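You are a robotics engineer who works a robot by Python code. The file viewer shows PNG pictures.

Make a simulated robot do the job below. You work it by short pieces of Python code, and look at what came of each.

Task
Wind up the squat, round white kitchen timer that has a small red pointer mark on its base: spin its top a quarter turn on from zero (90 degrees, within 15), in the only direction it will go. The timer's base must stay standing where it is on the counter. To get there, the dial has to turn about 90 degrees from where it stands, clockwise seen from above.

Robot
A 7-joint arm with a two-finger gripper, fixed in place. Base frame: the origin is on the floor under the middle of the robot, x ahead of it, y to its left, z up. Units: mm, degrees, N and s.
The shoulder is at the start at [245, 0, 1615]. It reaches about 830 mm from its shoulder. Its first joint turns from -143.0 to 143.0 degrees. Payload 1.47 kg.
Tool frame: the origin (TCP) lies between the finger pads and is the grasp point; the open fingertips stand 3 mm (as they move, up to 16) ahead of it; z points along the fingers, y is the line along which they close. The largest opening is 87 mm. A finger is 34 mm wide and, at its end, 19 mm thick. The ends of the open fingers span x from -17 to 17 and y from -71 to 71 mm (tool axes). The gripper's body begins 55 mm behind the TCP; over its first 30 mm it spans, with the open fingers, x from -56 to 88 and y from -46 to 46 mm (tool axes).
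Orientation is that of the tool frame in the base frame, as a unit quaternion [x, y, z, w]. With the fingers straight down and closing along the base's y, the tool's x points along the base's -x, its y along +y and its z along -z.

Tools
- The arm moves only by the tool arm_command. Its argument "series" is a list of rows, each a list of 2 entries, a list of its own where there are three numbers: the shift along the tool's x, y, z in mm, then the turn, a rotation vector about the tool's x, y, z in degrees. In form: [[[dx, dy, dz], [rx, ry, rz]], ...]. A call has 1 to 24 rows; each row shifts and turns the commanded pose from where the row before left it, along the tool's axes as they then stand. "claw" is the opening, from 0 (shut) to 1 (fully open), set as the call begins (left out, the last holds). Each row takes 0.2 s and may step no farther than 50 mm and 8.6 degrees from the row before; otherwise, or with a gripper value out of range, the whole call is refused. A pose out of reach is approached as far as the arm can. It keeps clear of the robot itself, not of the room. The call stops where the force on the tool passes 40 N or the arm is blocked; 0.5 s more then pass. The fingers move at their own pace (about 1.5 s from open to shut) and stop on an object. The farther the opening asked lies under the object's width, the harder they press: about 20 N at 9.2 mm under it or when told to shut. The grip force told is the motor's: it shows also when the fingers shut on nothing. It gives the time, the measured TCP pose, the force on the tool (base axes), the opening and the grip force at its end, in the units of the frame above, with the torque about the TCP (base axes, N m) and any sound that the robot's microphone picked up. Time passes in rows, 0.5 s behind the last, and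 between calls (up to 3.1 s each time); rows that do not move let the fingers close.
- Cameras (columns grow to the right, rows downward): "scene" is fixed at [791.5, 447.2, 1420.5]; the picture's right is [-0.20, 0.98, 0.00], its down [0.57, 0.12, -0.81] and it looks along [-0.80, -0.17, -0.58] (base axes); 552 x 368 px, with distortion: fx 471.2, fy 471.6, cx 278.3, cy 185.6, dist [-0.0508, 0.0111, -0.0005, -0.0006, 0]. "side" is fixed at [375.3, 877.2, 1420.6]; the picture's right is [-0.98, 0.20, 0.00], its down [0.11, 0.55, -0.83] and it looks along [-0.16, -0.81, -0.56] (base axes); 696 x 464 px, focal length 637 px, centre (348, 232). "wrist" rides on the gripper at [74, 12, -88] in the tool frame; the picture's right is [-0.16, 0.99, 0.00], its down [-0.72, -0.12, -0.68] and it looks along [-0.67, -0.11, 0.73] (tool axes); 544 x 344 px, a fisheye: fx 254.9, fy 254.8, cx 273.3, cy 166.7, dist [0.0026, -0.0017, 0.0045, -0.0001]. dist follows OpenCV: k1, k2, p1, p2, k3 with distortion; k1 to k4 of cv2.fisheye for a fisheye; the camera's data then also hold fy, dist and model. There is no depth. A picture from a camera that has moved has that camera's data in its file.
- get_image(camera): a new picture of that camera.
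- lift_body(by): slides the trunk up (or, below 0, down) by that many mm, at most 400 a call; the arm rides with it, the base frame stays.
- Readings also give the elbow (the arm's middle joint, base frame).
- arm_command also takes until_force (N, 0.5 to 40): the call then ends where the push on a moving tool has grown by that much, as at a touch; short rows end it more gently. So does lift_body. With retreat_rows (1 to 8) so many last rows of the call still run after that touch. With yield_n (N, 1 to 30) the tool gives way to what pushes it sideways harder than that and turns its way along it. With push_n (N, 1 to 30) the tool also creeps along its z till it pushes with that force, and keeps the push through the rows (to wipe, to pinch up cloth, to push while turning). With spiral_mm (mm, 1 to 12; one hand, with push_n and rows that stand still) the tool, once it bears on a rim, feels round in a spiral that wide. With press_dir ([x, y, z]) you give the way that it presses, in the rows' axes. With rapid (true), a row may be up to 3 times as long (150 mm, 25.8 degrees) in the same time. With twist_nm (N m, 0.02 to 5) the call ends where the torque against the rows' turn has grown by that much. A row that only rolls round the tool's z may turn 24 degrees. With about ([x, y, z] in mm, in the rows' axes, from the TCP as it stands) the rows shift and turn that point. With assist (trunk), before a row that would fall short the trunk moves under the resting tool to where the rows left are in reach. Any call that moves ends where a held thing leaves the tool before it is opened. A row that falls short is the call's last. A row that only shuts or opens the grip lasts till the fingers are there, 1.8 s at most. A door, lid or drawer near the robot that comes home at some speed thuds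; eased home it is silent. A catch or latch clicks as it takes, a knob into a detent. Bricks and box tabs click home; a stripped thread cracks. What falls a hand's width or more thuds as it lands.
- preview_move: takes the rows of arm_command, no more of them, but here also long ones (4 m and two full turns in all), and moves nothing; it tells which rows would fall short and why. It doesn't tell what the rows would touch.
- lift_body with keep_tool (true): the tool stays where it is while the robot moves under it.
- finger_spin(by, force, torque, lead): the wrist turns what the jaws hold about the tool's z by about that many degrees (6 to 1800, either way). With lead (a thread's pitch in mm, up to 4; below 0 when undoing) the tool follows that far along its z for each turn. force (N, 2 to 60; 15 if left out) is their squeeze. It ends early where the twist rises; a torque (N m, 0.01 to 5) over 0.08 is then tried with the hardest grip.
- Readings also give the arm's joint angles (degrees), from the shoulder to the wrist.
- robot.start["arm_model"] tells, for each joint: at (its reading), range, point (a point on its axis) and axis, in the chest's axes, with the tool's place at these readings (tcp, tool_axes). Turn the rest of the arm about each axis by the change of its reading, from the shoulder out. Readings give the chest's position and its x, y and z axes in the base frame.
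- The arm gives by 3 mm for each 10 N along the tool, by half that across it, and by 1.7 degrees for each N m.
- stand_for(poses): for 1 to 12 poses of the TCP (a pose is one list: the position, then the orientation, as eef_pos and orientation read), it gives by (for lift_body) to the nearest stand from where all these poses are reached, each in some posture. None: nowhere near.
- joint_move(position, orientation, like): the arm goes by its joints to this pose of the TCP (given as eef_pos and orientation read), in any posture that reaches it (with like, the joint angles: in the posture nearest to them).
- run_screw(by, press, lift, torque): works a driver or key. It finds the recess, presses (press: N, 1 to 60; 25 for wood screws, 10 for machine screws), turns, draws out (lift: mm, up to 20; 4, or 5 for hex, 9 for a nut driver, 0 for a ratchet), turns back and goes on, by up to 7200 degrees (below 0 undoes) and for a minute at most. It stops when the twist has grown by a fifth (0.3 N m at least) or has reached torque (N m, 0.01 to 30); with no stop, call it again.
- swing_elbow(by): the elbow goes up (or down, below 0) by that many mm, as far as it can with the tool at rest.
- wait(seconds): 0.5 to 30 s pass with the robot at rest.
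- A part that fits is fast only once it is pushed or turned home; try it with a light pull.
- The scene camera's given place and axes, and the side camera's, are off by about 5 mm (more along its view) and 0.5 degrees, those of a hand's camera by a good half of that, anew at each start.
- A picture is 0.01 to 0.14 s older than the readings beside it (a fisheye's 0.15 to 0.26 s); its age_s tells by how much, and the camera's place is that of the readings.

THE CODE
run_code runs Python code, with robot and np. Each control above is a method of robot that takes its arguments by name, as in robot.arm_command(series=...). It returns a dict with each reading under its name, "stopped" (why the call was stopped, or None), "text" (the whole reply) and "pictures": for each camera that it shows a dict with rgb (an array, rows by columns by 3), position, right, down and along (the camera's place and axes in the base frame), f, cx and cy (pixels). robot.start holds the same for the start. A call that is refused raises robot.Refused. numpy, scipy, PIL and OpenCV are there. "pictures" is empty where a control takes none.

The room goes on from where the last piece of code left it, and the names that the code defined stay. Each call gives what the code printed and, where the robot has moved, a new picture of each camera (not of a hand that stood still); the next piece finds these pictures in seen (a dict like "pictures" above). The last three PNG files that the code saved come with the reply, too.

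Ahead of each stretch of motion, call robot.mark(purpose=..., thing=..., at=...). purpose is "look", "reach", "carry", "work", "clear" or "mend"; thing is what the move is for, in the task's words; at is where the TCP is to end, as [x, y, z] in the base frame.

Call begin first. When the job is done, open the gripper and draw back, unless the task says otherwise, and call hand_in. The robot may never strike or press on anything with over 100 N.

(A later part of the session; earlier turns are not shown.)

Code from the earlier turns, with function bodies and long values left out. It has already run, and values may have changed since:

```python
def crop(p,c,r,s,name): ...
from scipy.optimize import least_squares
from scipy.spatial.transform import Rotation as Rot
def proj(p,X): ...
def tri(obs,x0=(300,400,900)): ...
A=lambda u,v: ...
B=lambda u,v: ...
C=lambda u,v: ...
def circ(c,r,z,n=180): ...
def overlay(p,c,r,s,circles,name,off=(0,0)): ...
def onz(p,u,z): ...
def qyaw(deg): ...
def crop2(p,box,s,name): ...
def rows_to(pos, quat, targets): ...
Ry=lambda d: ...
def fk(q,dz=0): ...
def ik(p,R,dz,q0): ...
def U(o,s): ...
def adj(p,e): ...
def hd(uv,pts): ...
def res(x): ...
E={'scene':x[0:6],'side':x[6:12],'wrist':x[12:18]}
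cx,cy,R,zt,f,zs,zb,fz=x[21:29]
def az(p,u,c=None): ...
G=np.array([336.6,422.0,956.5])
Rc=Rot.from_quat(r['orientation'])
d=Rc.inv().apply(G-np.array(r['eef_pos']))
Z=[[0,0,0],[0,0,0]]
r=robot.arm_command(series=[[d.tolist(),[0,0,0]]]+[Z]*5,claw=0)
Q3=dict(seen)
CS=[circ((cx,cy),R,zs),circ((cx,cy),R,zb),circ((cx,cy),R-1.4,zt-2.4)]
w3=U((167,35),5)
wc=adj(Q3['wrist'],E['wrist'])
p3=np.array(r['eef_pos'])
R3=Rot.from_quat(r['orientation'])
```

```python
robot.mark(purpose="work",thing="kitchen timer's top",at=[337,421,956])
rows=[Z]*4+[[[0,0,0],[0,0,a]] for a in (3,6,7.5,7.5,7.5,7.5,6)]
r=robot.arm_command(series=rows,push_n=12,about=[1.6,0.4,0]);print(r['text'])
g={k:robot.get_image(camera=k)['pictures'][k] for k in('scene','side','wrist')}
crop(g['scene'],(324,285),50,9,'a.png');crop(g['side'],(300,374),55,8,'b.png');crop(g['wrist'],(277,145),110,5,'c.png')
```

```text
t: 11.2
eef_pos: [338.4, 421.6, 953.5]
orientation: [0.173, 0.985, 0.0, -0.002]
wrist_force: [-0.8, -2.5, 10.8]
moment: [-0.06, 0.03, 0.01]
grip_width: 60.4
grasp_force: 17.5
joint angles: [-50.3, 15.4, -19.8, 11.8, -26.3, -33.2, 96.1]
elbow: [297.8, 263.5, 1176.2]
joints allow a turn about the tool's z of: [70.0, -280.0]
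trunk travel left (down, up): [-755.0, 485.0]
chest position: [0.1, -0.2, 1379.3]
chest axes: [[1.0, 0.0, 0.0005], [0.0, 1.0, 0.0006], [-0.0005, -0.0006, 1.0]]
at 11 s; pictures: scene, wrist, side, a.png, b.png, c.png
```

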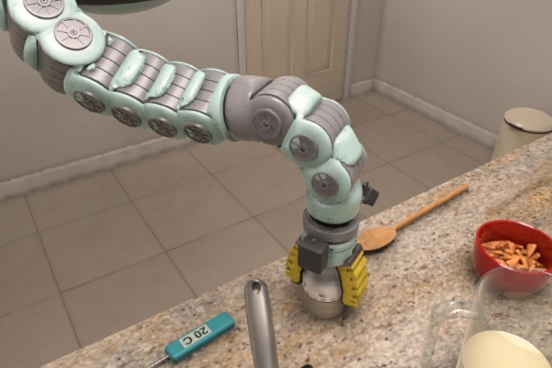

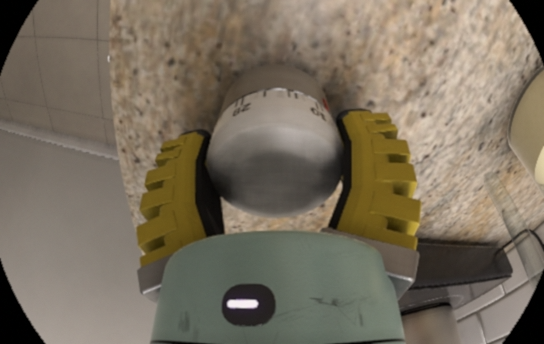

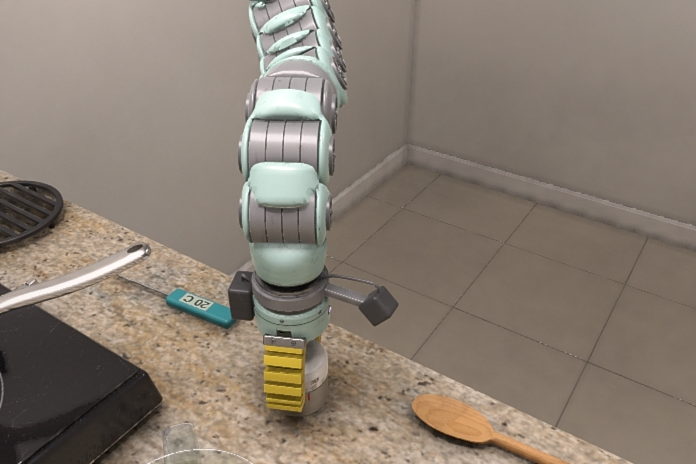

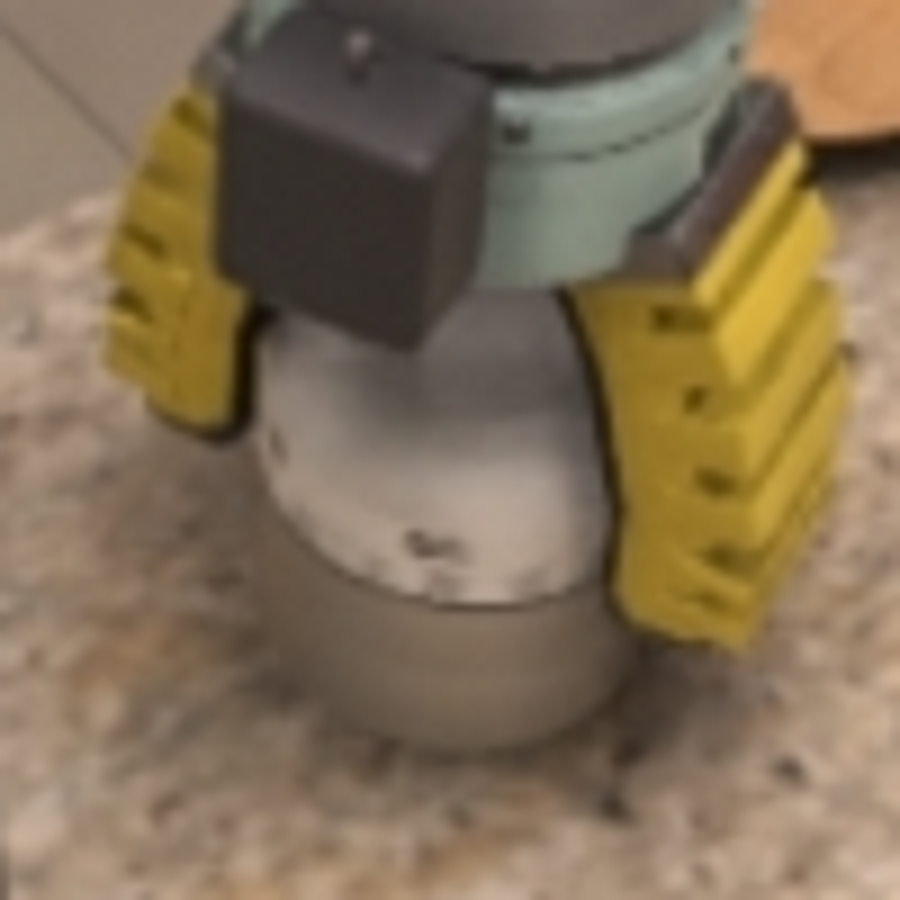

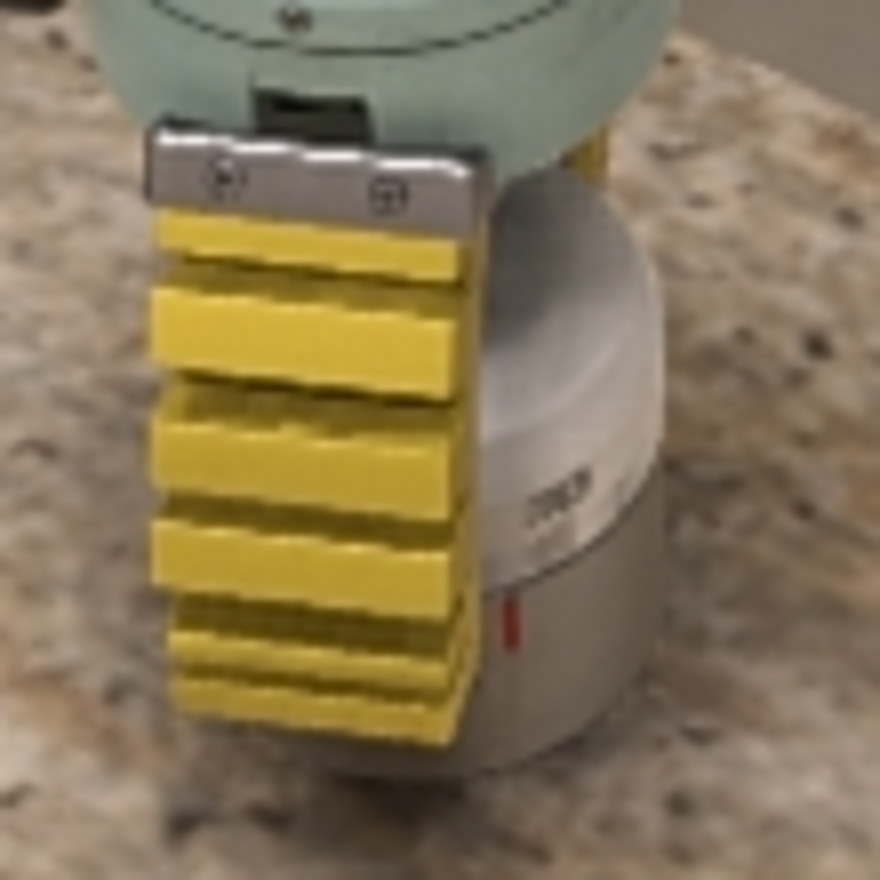

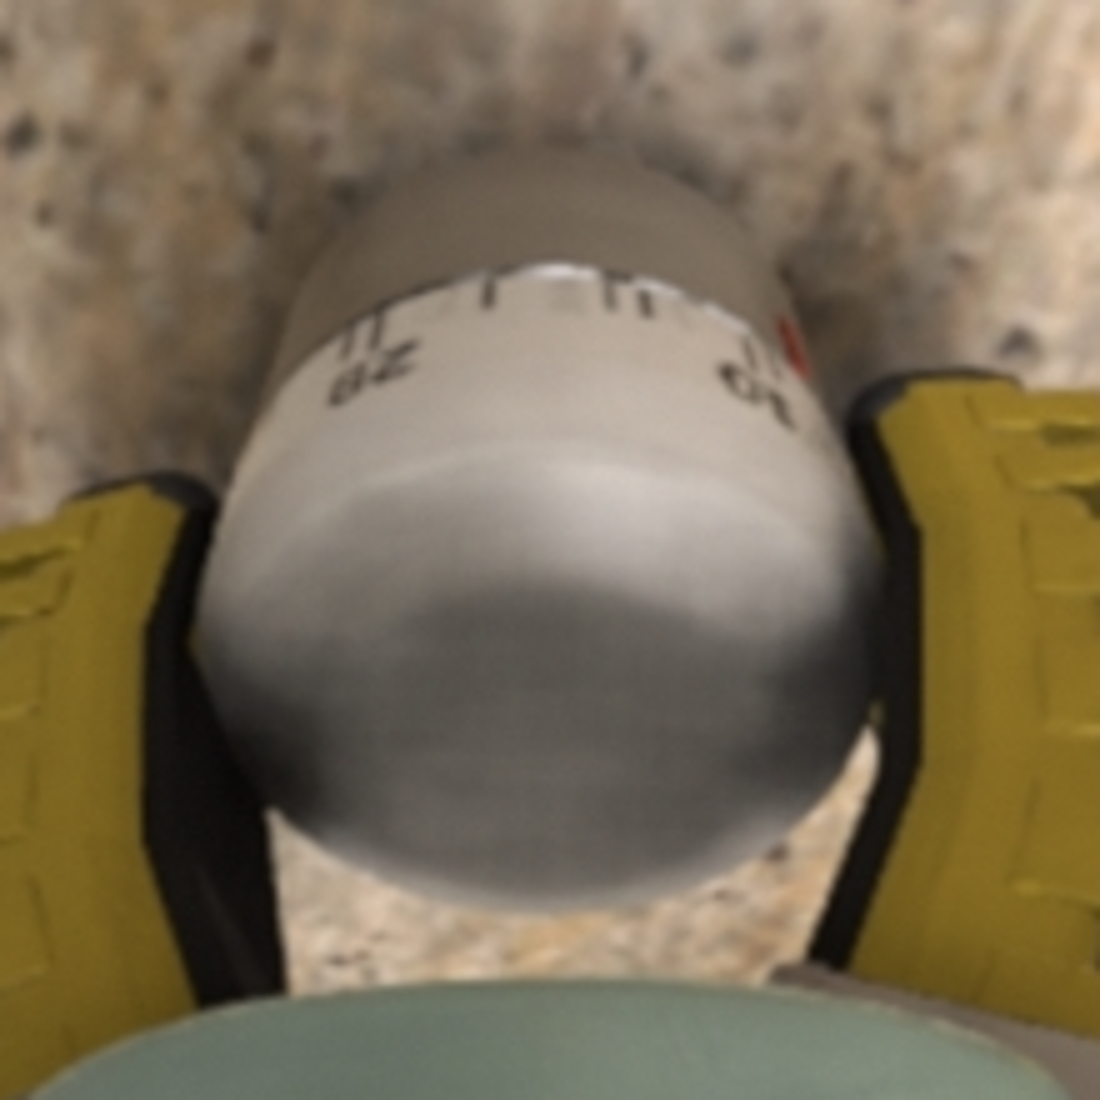

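```python
robot.mark(purpose="work",thing="kitchen timer's top",at=[337,421,954])
rows=[[[0,0,0],[0,0,a]] for a in (6,7.5,7.5,7.5,7.5,6.5,3.5)]
r=robot.arm_command(series=rows,push_n=9,about=[1.2,0.3,0]);print(r['text'])
g={k:robot.get_image(camera=k)['pictures'][k] for k in('scene','side','wrist')}
crop(g['scene'],(324,285),50,9,'a.png');crop(g['side'],(300,374),55,8,'b.png');crop(g['wrist'],(277,145),110,5,'c.png')
```

```text
t: 13.0
eef_pos: [337.3, 421.2, 953.3]
orientation: [0.541, 0.841, 0.0, -0.002]
wrist_force: [0.0, -1.0, 9.6]
moment: [0.03, 0.09, 0.03]
grip_width: 60.4
grasp_force: 17.7
joint angles: [-54.3, 15.1, -17.4, 13.0, -24.0, -33.9, 140.9]
elbow: [295.1, 260.8, 1174.9]
joints allow a turn about the tool's z of: [30.0, -330.0]
trunk travel left (down, up): [-755.0, 485.0]
chest position: [0.2, -0.1, 1379.4]
chest axes: [[1.0, 0.0, 0.0008], [0.0, 1.0, 0.0007], [-0.0008, -0.0007, 1.0]]
at 13 s; pictures: scene, wrist, side, a.png, b.png, c.png
```

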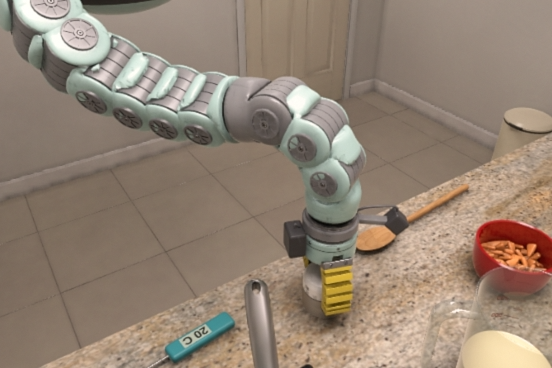

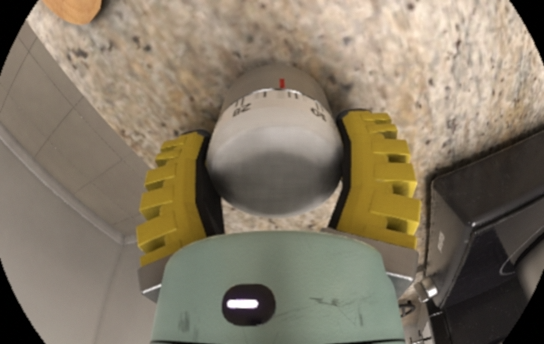

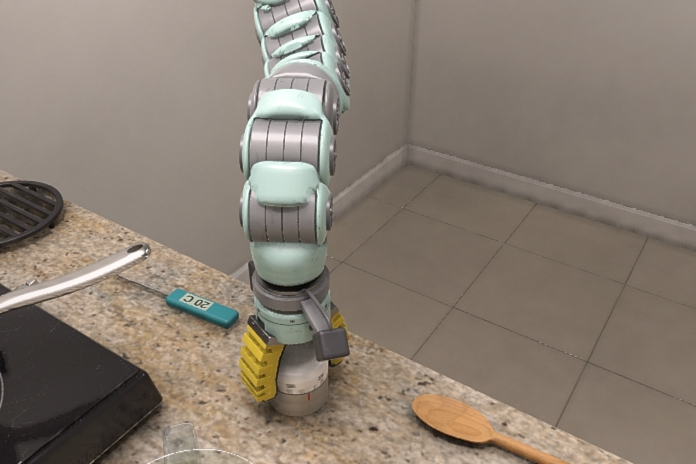

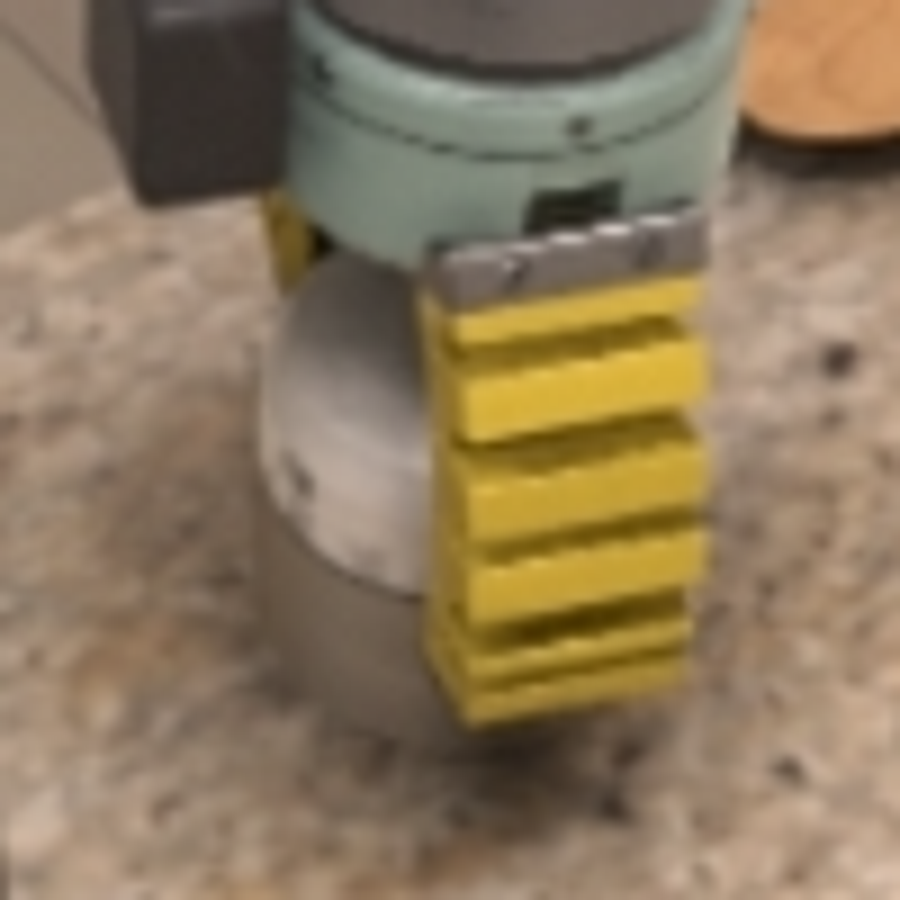

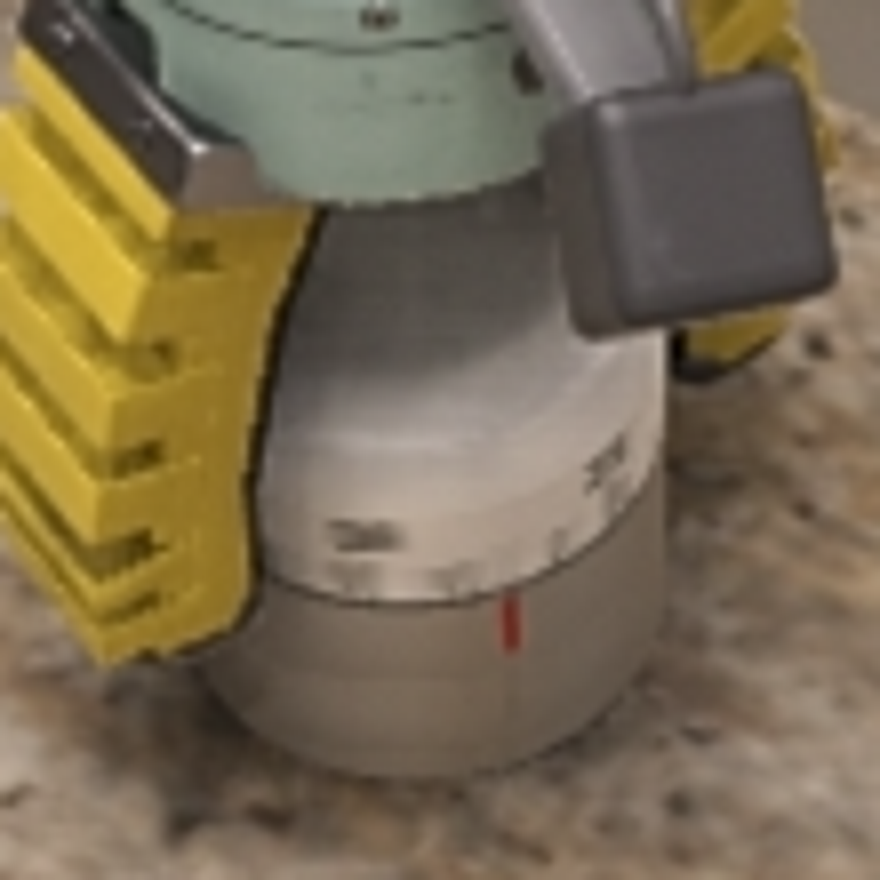

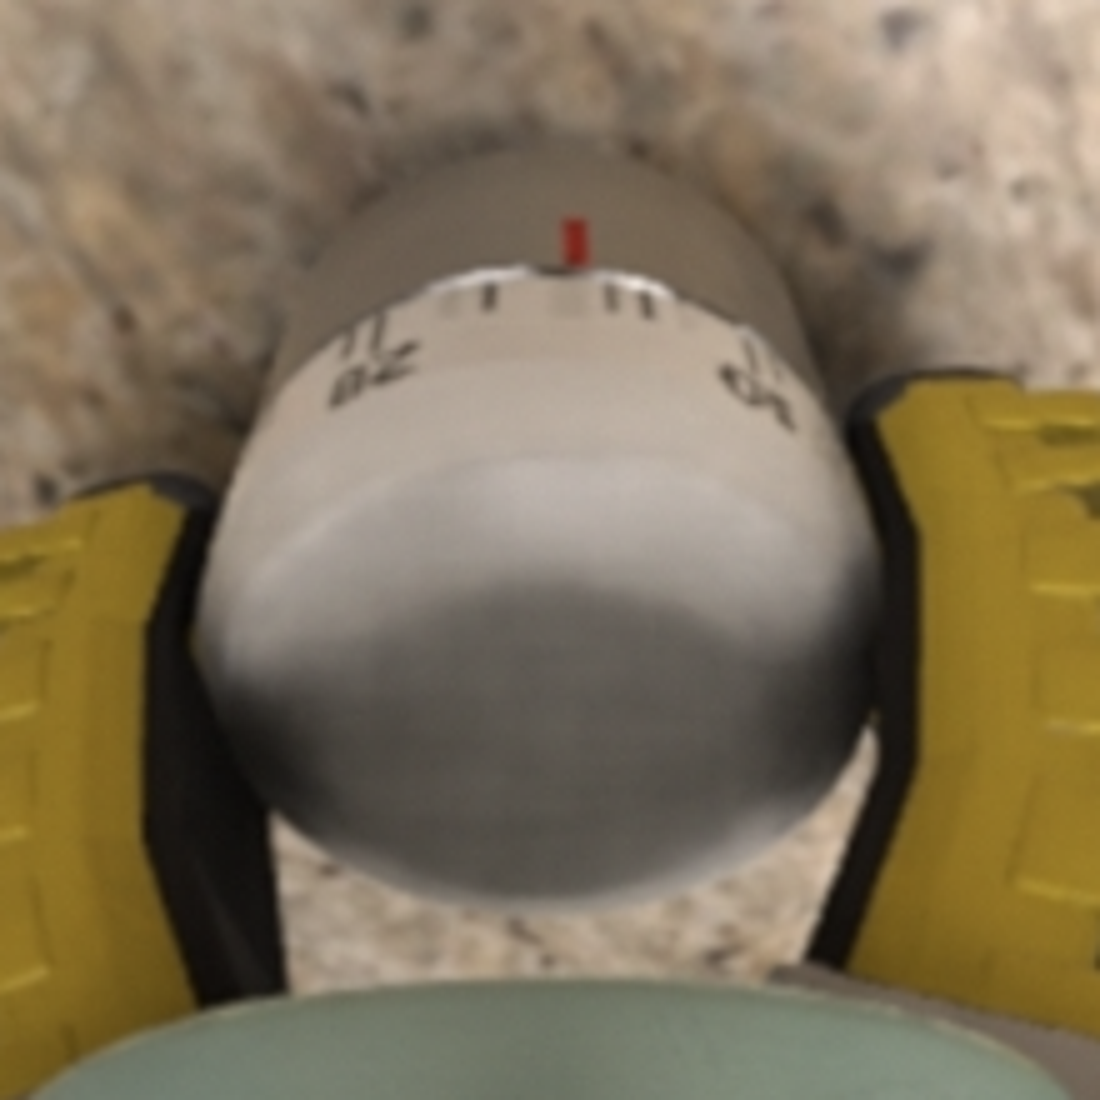

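```python
robot.mark(purpose="clear",thing="kitchen timer's top",at=[337,421,1040])
rows=[Z]*4+[[[0,0,-d],[0,0,0]] for d in (8,18,26,24,13)]
pv=robot.preview_move(series=rows)['text'];print(pv)
if pv.startswith('every'):
    r=robot.arm_command(series=rows,claw=1);print(r['text'])
g={k:robot.get_image(camera=k)['pictures'][k] for k in('scene','side','wrist')}
crop(g['scene'],(324,289),40,10,'a.png');crop(g['side'],(296,374),50,9,'b.png');crop(g['wrist'],(280,75),60,8,'c.png')
```

```text
every row is in reach
t: 16.8
eef_pos: [336.2, 420.8, 1038.9]
orientation: [0.545, 0.838, 0.0, -0.001]
wrist_force: [-0.3, -0.4, -0.2]
moment: [0.01, 0.0, -0.01]
grip_width: 87.2
grasp_force: 0.0
joint angles: [-45.0, 16.1, -27.8, 15.1, -38.2, -39.2, 138.4]
elbow: [288.1, 268.3, 1223.5]
joints allow a turn about the tool's z of: [30.0, -320.0]
trunk travel left (down, up): [-754.0, 486.0]
chest position: [0.1, 0.3, 1379.5]
chest axes: [[1.0, 0.0, 0.0], [0.0, 1.0, 0.0], [0.0, 0.0, 1.0]]
at 17 s; pictures: scene, wrist, side, a.png, b.png, c.png
```

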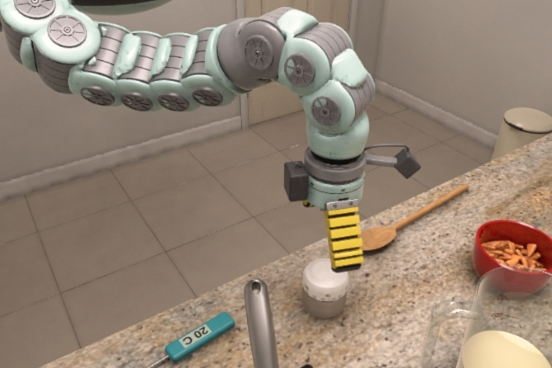

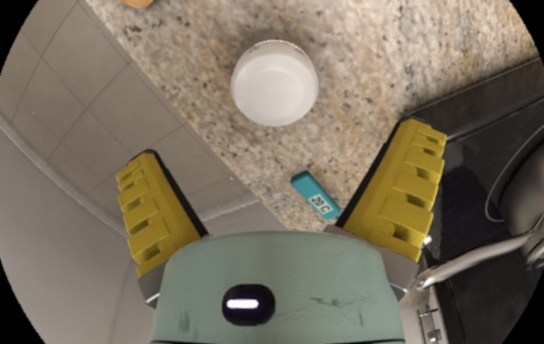

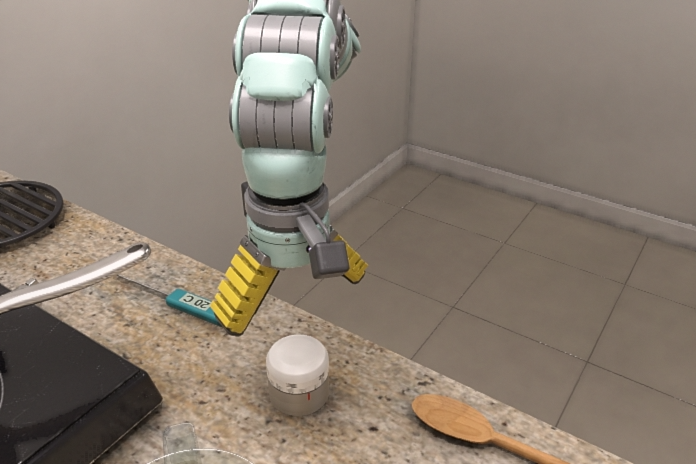

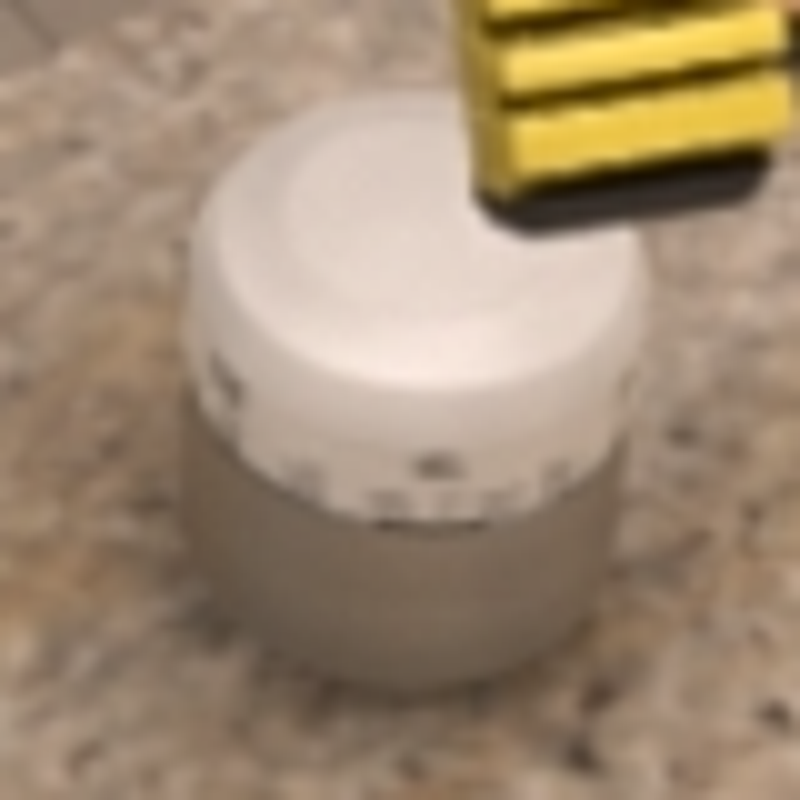

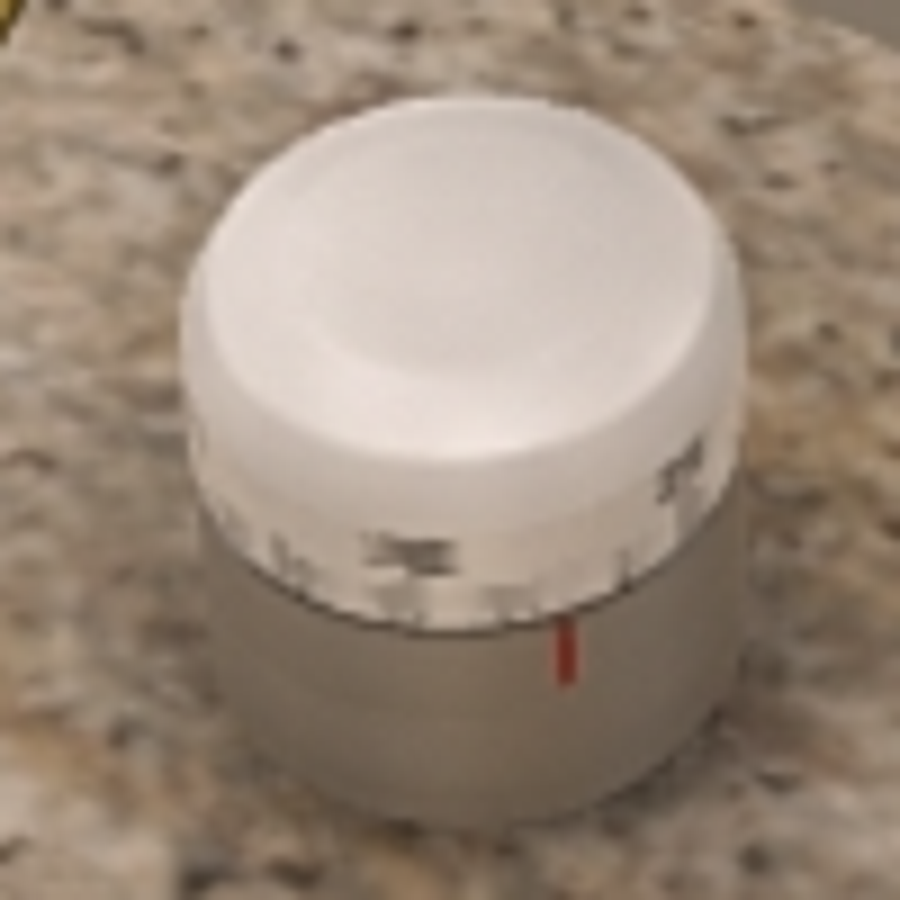

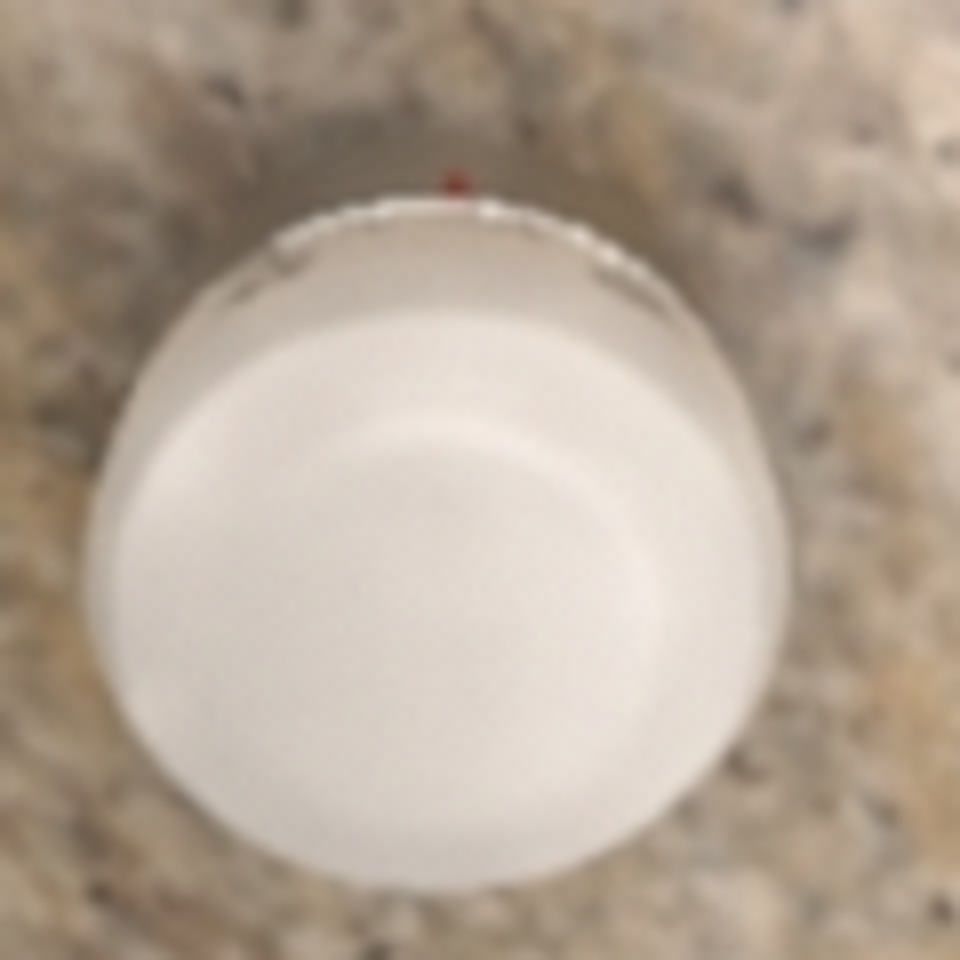

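```python
sc=adj(g['side'],E['side'])
dc=onz(sc,B(463,278),963)-onz(sc,B(448,270),963);c2=np.array([cx,cy])+dc
a_r=az(sc,B(566,652),c2)[0];a10=az(sc,B(412,555),c2)[0];a20=az(sc,B(682,472),c2)[0]
print('shift',dc.round(1),'red',a_r,'10',a10,'20',a20,'dial',60+a_r-a10,120+a_r-a20)
```

```text
shift [-1.5  1.5] red 101.6 10 71.5 20 131.5 dial 90.1 90.1
at 17 s; pictures: none, as the robot has not moved
```

Request:
hand_in()

```text
Handed in.
```

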